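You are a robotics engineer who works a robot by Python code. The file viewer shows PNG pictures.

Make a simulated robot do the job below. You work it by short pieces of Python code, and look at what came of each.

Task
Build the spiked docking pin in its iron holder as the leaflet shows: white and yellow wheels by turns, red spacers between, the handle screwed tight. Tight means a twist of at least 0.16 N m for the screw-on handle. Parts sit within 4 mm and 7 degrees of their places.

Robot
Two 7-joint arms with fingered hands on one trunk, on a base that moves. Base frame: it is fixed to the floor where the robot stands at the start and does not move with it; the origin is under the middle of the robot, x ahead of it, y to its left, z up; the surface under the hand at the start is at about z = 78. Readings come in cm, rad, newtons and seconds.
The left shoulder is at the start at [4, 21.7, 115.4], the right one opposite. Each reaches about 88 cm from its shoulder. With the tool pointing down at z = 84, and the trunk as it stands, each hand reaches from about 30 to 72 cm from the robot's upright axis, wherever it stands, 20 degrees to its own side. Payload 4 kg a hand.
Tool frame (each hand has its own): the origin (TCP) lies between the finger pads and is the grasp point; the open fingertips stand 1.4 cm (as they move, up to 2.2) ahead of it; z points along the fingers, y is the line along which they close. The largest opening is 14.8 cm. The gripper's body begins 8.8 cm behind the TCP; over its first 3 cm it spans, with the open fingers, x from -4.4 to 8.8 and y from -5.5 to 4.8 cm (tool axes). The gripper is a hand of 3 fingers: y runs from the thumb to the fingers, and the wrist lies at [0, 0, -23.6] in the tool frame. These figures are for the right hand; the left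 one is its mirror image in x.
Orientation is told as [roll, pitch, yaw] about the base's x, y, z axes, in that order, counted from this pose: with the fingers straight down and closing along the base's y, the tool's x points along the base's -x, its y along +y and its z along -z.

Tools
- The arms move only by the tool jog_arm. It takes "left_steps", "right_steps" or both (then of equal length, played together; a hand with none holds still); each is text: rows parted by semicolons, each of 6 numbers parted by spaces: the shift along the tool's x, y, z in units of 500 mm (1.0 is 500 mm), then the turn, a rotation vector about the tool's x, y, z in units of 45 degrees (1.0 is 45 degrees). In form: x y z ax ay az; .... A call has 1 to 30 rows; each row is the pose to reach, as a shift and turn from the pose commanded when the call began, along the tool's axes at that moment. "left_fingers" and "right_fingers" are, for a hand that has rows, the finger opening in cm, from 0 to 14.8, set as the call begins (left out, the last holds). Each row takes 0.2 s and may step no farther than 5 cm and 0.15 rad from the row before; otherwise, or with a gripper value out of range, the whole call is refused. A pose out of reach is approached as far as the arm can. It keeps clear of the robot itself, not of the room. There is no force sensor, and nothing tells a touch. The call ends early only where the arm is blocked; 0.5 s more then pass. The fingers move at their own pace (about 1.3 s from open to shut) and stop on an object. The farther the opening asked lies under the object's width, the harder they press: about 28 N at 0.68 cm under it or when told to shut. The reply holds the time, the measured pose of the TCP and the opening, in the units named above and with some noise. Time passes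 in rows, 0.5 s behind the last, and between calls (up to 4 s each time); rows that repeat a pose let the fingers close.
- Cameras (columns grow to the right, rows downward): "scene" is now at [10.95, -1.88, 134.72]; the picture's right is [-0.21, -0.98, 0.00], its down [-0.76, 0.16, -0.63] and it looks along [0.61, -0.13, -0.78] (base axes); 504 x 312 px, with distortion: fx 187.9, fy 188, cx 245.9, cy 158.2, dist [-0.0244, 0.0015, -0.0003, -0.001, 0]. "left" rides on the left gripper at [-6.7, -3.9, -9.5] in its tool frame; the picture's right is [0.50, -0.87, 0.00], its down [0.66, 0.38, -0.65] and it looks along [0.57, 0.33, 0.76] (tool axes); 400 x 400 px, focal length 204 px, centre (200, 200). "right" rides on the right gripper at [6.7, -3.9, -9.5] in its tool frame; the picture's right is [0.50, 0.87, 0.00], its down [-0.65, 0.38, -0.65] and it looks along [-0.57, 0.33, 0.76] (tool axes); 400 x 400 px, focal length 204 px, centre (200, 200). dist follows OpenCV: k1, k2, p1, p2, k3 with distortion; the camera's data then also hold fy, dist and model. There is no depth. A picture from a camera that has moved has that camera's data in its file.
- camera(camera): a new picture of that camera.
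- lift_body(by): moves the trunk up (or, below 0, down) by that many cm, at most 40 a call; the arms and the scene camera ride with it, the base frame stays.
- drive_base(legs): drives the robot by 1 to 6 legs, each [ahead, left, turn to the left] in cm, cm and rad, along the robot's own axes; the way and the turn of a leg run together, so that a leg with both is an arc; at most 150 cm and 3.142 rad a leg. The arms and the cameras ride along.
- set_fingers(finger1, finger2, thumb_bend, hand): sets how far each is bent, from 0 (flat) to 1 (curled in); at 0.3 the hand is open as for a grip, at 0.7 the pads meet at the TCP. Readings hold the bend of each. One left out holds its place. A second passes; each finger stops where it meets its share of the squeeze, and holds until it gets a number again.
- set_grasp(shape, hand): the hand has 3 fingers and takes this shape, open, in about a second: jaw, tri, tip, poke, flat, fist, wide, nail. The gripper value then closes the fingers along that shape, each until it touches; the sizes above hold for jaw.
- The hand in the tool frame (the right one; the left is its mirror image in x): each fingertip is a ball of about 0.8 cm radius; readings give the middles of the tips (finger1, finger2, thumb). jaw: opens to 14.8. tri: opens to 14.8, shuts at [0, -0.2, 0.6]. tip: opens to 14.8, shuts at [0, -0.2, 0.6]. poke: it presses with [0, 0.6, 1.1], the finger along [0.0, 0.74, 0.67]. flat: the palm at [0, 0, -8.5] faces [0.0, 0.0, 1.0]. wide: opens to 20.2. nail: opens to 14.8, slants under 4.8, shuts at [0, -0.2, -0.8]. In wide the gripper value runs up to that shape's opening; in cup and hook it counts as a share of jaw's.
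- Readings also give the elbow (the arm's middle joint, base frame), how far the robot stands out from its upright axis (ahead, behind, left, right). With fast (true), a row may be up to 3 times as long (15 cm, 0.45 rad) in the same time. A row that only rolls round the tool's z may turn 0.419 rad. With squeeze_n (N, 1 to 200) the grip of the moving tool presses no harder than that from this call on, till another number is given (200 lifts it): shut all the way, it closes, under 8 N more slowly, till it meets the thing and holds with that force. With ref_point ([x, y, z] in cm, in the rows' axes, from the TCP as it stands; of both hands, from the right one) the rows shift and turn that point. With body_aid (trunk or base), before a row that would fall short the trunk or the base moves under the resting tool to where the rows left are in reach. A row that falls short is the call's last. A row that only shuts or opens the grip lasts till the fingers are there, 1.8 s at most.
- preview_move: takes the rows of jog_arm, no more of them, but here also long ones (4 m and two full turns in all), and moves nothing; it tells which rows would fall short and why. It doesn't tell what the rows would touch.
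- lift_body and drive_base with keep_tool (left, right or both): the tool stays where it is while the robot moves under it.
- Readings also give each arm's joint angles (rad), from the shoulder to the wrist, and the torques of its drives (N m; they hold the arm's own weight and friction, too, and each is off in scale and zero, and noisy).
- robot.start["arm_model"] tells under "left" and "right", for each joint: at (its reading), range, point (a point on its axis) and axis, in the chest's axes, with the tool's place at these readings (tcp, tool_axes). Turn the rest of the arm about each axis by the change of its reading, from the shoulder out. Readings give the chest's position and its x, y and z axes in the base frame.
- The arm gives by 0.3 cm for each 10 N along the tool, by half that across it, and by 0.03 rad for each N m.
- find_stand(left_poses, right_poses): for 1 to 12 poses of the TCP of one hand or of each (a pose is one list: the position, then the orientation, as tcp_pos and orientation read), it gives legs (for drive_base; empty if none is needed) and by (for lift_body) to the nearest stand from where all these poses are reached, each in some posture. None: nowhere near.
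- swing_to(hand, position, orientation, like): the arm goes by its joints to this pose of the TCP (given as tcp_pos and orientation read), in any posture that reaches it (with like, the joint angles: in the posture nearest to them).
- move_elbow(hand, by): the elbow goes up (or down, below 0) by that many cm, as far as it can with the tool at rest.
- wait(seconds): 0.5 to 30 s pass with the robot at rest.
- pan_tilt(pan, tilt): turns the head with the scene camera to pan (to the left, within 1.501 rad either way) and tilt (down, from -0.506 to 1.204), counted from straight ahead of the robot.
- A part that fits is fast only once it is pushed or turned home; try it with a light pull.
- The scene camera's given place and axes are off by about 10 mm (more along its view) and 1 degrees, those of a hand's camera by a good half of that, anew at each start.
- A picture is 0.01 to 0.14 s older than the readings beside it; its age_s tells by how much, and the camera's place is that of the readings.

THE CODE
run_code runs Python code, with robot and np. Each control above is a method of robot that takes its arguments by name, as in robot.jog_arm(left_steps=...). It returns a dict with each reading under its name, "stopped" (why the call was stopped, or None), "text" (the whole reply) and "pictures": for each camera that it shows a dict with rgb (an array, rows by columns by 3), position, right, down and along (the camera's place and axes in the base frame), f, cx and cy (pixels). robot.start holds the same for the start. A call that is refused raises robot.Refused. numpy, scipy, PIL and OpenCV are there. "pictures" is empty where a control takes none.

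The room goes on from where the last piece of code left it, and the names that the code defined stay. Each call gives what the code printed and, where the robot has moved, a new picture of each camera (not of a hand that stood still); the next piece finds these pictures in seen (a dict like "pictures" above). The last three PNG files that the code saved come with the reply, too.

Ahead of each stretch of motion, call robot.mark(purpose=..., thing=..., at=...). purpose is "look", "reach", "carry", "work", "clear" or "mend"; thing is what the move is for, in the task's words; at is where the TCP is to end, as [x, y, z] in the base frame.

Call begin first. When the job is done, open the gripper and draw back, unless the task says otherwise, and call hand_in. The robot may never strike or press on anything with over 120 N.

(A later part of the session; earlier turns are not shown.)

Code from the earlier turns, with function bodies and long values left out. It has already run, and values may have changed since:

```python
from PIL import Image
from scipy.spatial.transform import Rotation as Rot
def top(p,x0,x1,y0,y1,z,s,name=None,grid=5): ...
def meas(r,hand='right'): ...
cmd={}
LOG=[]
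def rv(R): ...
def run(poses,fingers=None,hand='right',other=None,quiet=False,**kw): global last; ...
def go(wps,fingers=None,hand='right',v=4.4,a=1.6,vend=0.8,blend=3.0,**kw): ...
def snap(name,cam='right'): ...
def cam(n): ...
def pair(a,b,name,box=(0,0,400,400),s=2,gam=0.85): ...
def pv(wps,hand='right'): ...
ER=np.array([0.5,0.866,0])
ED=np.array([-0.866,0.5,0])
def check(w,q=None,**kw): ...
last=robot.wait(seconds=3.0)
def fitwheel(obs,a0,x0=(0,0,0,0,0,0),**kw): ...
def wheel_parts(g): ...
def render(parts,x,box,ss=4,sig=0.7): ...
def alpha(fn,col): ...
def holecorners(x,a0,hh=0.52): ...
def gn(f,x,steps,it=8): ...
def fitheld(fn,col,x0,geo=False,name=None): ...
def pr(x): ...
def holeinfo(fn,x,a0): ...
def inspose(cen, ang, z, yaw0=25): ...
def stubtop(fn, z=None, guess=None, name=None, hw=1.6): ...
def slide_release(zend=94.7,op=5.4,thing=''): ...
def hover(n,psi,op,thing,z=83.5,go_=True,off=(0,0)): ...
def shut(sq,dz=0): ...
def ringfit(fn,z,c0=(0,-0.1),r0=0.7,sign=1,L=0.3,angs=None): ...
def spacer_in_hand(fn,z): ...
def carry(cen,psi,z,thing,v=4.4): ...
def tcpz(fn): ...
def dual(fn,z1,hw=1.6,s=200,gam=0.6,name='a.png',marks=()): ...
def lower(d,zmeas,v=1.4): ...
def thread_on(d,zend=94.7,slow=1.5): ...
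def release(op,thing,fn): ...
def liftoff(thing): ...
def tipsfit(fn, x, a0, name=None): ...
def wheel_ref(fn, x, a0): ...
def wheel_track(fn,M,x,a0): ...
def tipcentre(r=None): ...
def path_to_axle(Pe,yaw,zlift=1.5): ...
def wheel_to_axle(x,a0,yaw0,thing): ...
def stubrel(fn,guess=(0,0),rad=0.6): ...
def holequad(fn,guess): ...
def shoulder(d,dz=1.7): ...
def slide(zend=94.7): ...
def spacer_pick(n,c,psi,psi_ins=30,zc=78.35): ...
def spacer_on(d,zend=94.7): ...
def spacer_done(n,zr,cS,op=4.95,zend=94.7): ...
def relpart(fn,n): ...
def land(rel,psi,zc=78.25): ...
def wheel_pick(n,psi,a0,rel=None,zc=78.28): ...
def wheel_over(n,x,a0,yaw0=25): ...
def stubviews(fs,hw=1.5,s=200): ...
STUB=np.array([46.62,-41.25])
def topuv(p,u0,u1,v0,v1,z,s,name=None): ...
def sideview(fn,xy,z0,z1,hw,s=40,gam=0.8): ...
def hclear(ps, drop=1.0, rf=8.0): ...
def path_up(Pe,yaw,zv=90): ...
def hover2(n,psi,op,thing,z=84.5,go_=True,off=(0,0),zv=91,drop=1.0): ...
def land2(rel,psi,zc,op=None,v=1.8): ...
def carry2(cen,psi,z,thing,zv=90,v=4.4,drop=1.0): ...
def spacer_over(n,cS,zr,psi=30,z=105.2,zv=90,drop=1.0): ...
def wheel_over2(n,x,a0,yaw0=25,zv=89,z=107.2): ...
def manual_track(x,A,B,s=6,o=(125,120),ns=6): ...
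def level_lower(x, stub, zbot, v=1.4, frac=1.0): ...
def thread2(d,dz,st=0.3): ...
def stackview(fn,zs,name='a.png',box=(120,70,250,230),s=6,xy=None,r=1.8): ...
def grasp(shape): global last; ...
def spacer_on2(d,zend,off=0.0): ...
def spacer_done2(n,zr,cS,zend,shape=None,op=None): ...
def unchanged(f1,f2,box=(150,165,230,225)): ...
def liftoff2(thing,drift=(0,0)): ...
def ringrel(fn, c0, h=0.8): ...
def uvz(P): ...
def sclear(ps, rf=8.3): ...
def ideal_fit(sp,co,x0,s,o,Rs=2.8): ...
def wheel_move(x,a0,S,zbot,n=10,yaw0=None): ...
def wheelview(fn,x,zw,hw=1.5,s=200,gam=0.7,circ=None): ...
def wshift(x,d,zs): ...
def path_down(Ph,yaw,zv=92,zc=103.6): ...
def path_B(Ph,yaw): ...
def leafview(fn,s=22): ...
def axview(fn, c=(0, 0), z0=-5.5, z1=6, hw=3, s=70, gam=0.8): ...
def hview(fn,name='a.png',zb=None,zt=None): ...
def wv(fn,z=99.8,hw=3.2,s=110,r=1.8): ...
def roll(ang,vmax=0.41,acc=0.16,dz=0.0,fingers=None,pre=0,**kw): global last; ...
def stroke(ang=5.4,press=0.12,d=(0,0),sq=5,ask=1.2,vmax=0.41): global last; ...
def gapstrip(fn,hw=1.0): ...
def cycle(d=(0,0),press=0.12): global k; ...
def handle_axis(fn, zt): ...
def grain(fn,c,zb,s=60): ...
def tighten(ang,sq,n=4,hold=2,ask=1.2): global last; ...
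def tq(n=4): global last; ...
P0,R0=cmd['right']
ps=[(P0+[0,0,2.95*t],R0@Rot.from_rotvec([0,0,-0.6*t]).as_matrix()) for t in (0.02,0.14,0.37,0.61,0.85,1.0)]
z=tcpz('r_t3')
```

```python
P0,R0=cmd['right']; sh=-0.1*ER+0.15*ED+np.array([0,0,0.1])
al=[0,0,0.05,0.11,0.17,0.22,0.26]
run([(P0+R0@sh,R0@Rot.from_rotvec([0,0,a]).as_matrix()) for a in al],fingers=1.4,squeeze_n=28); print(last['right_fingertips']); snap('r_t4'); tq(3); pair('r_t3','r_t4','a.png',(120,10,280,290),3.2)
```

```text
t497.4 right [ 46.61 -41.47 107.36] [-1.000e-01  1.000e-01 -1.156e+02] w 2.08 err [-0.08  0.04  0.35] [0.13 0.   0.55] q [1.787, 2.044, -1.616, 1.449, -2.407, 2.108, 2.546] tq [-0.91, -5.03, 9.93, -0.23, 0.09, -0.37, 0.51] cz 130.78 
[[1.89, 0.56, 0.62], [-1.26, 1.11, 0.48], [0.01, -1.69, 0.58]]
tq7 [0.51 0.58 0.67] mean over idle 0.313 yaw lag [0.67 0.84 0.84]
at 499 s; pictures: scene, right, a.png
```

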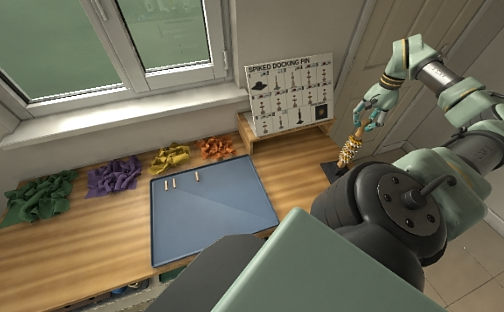

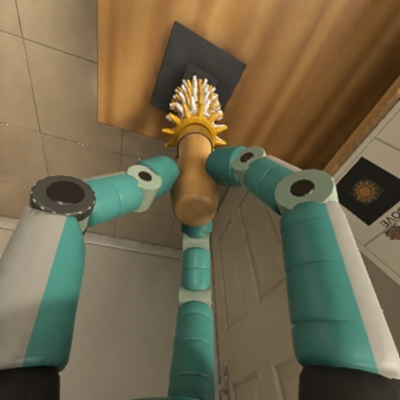

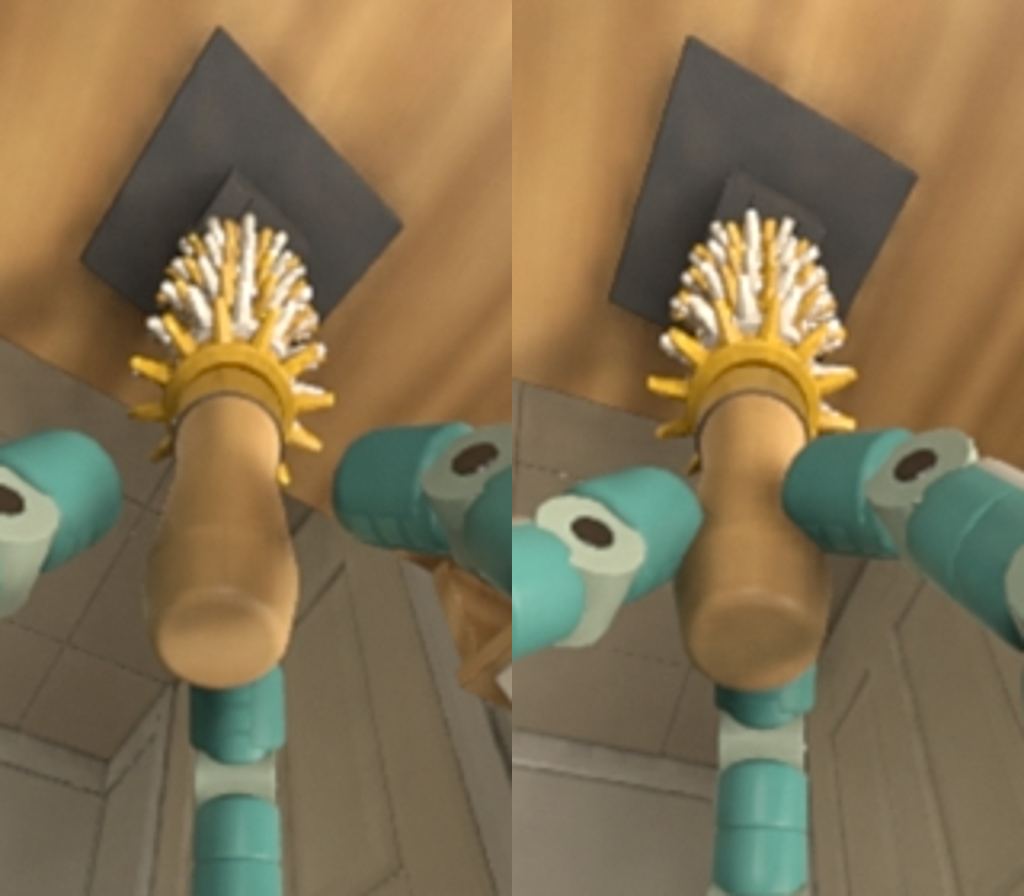

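```python
P0,R0=cmd['right']; Pe=np.array([48.5,-24.0,117.0])
w=[(P0+[0,0,0.3],R0),(P0+[0,0,7.5],R0),(Pe,R0)]; print(pv(w)[1][-100:])
robot.mark(purpose='clear',thing='screw-on handle',at=list(map(float,Pe)))
run([cmd['right']],fingers=8.0,quiet=True)
go(w[1:],blend=3,v=3.5,a=1.2); snap('r_z'); snap('s_z','scene')
Image.fromarray(np.hstack([sideview(f,STUB,77,111,8,28) for f in ('r_z','s_z')])).save('a.png')
Image.fromarray(np.hstack([top(cam(f),36,58,-52,-30,79.3,28,grid=2) for f in ('r_k1','r_z')])).save('b.png')
```

```text
every row is in reach
t503.8 right [ 48.49 -23.9  117.29] [ 1.000e-01 -1.000e-01 -1.161e+02] w 7.95 err [-0.01  0.1   0.29] [-0.08 -0.03  0.03] q [1.66, 1.976, -1.243, 2.03, -2.435, 2.546, 2.939] tq [-0.54, -2.42, 7.19, -1.35, 0.0, -0.05, 0.28] cz 130.23
at 504 s; pictures: scene, right, a.png, b.png
```

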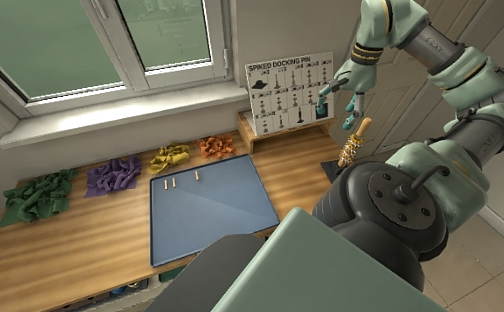

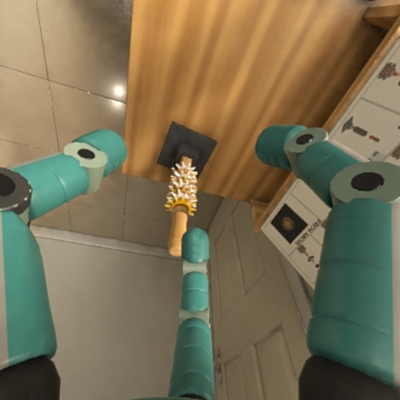

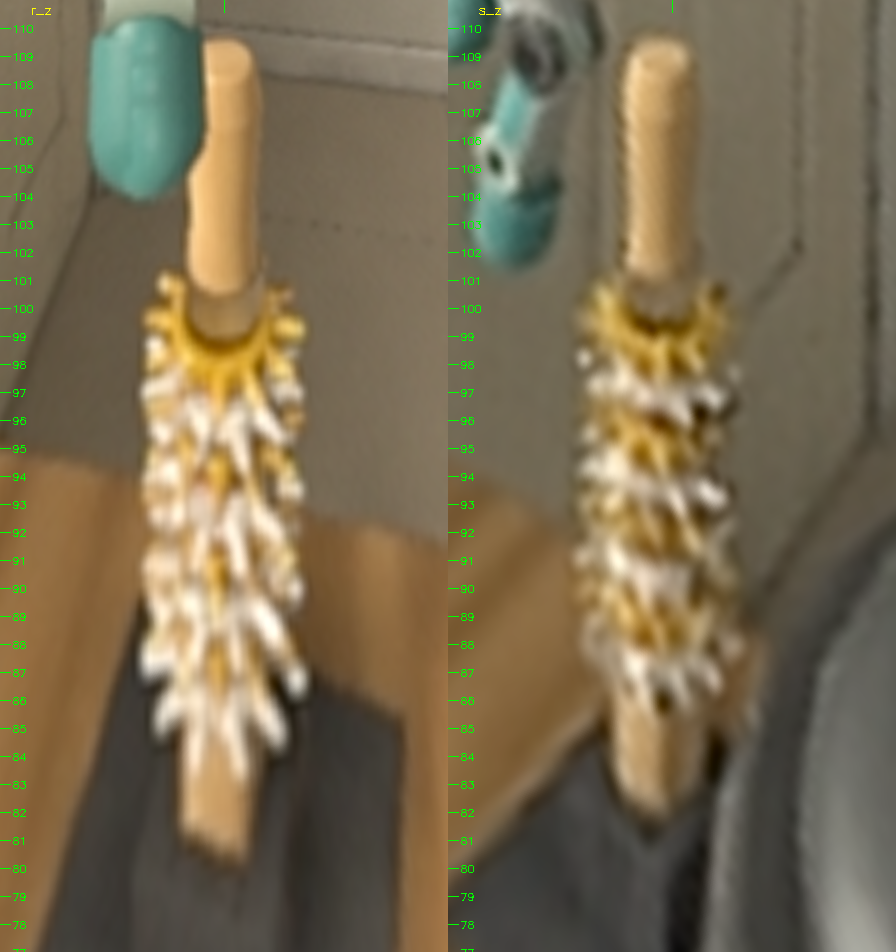

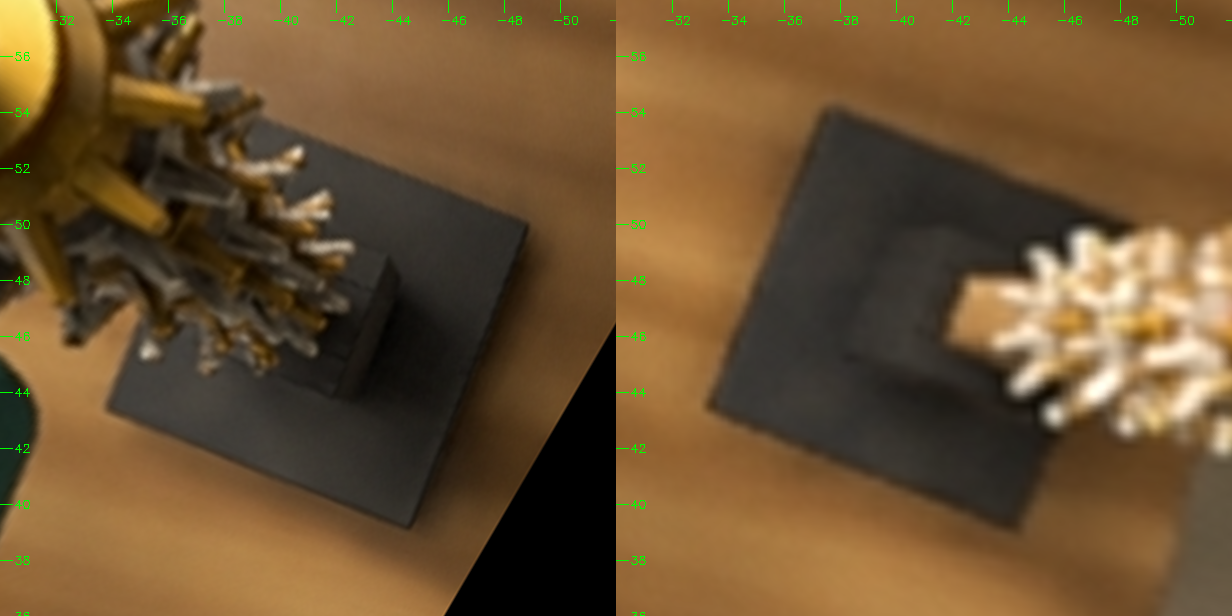

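Request:
hand_in()

```text
Handed in.
```

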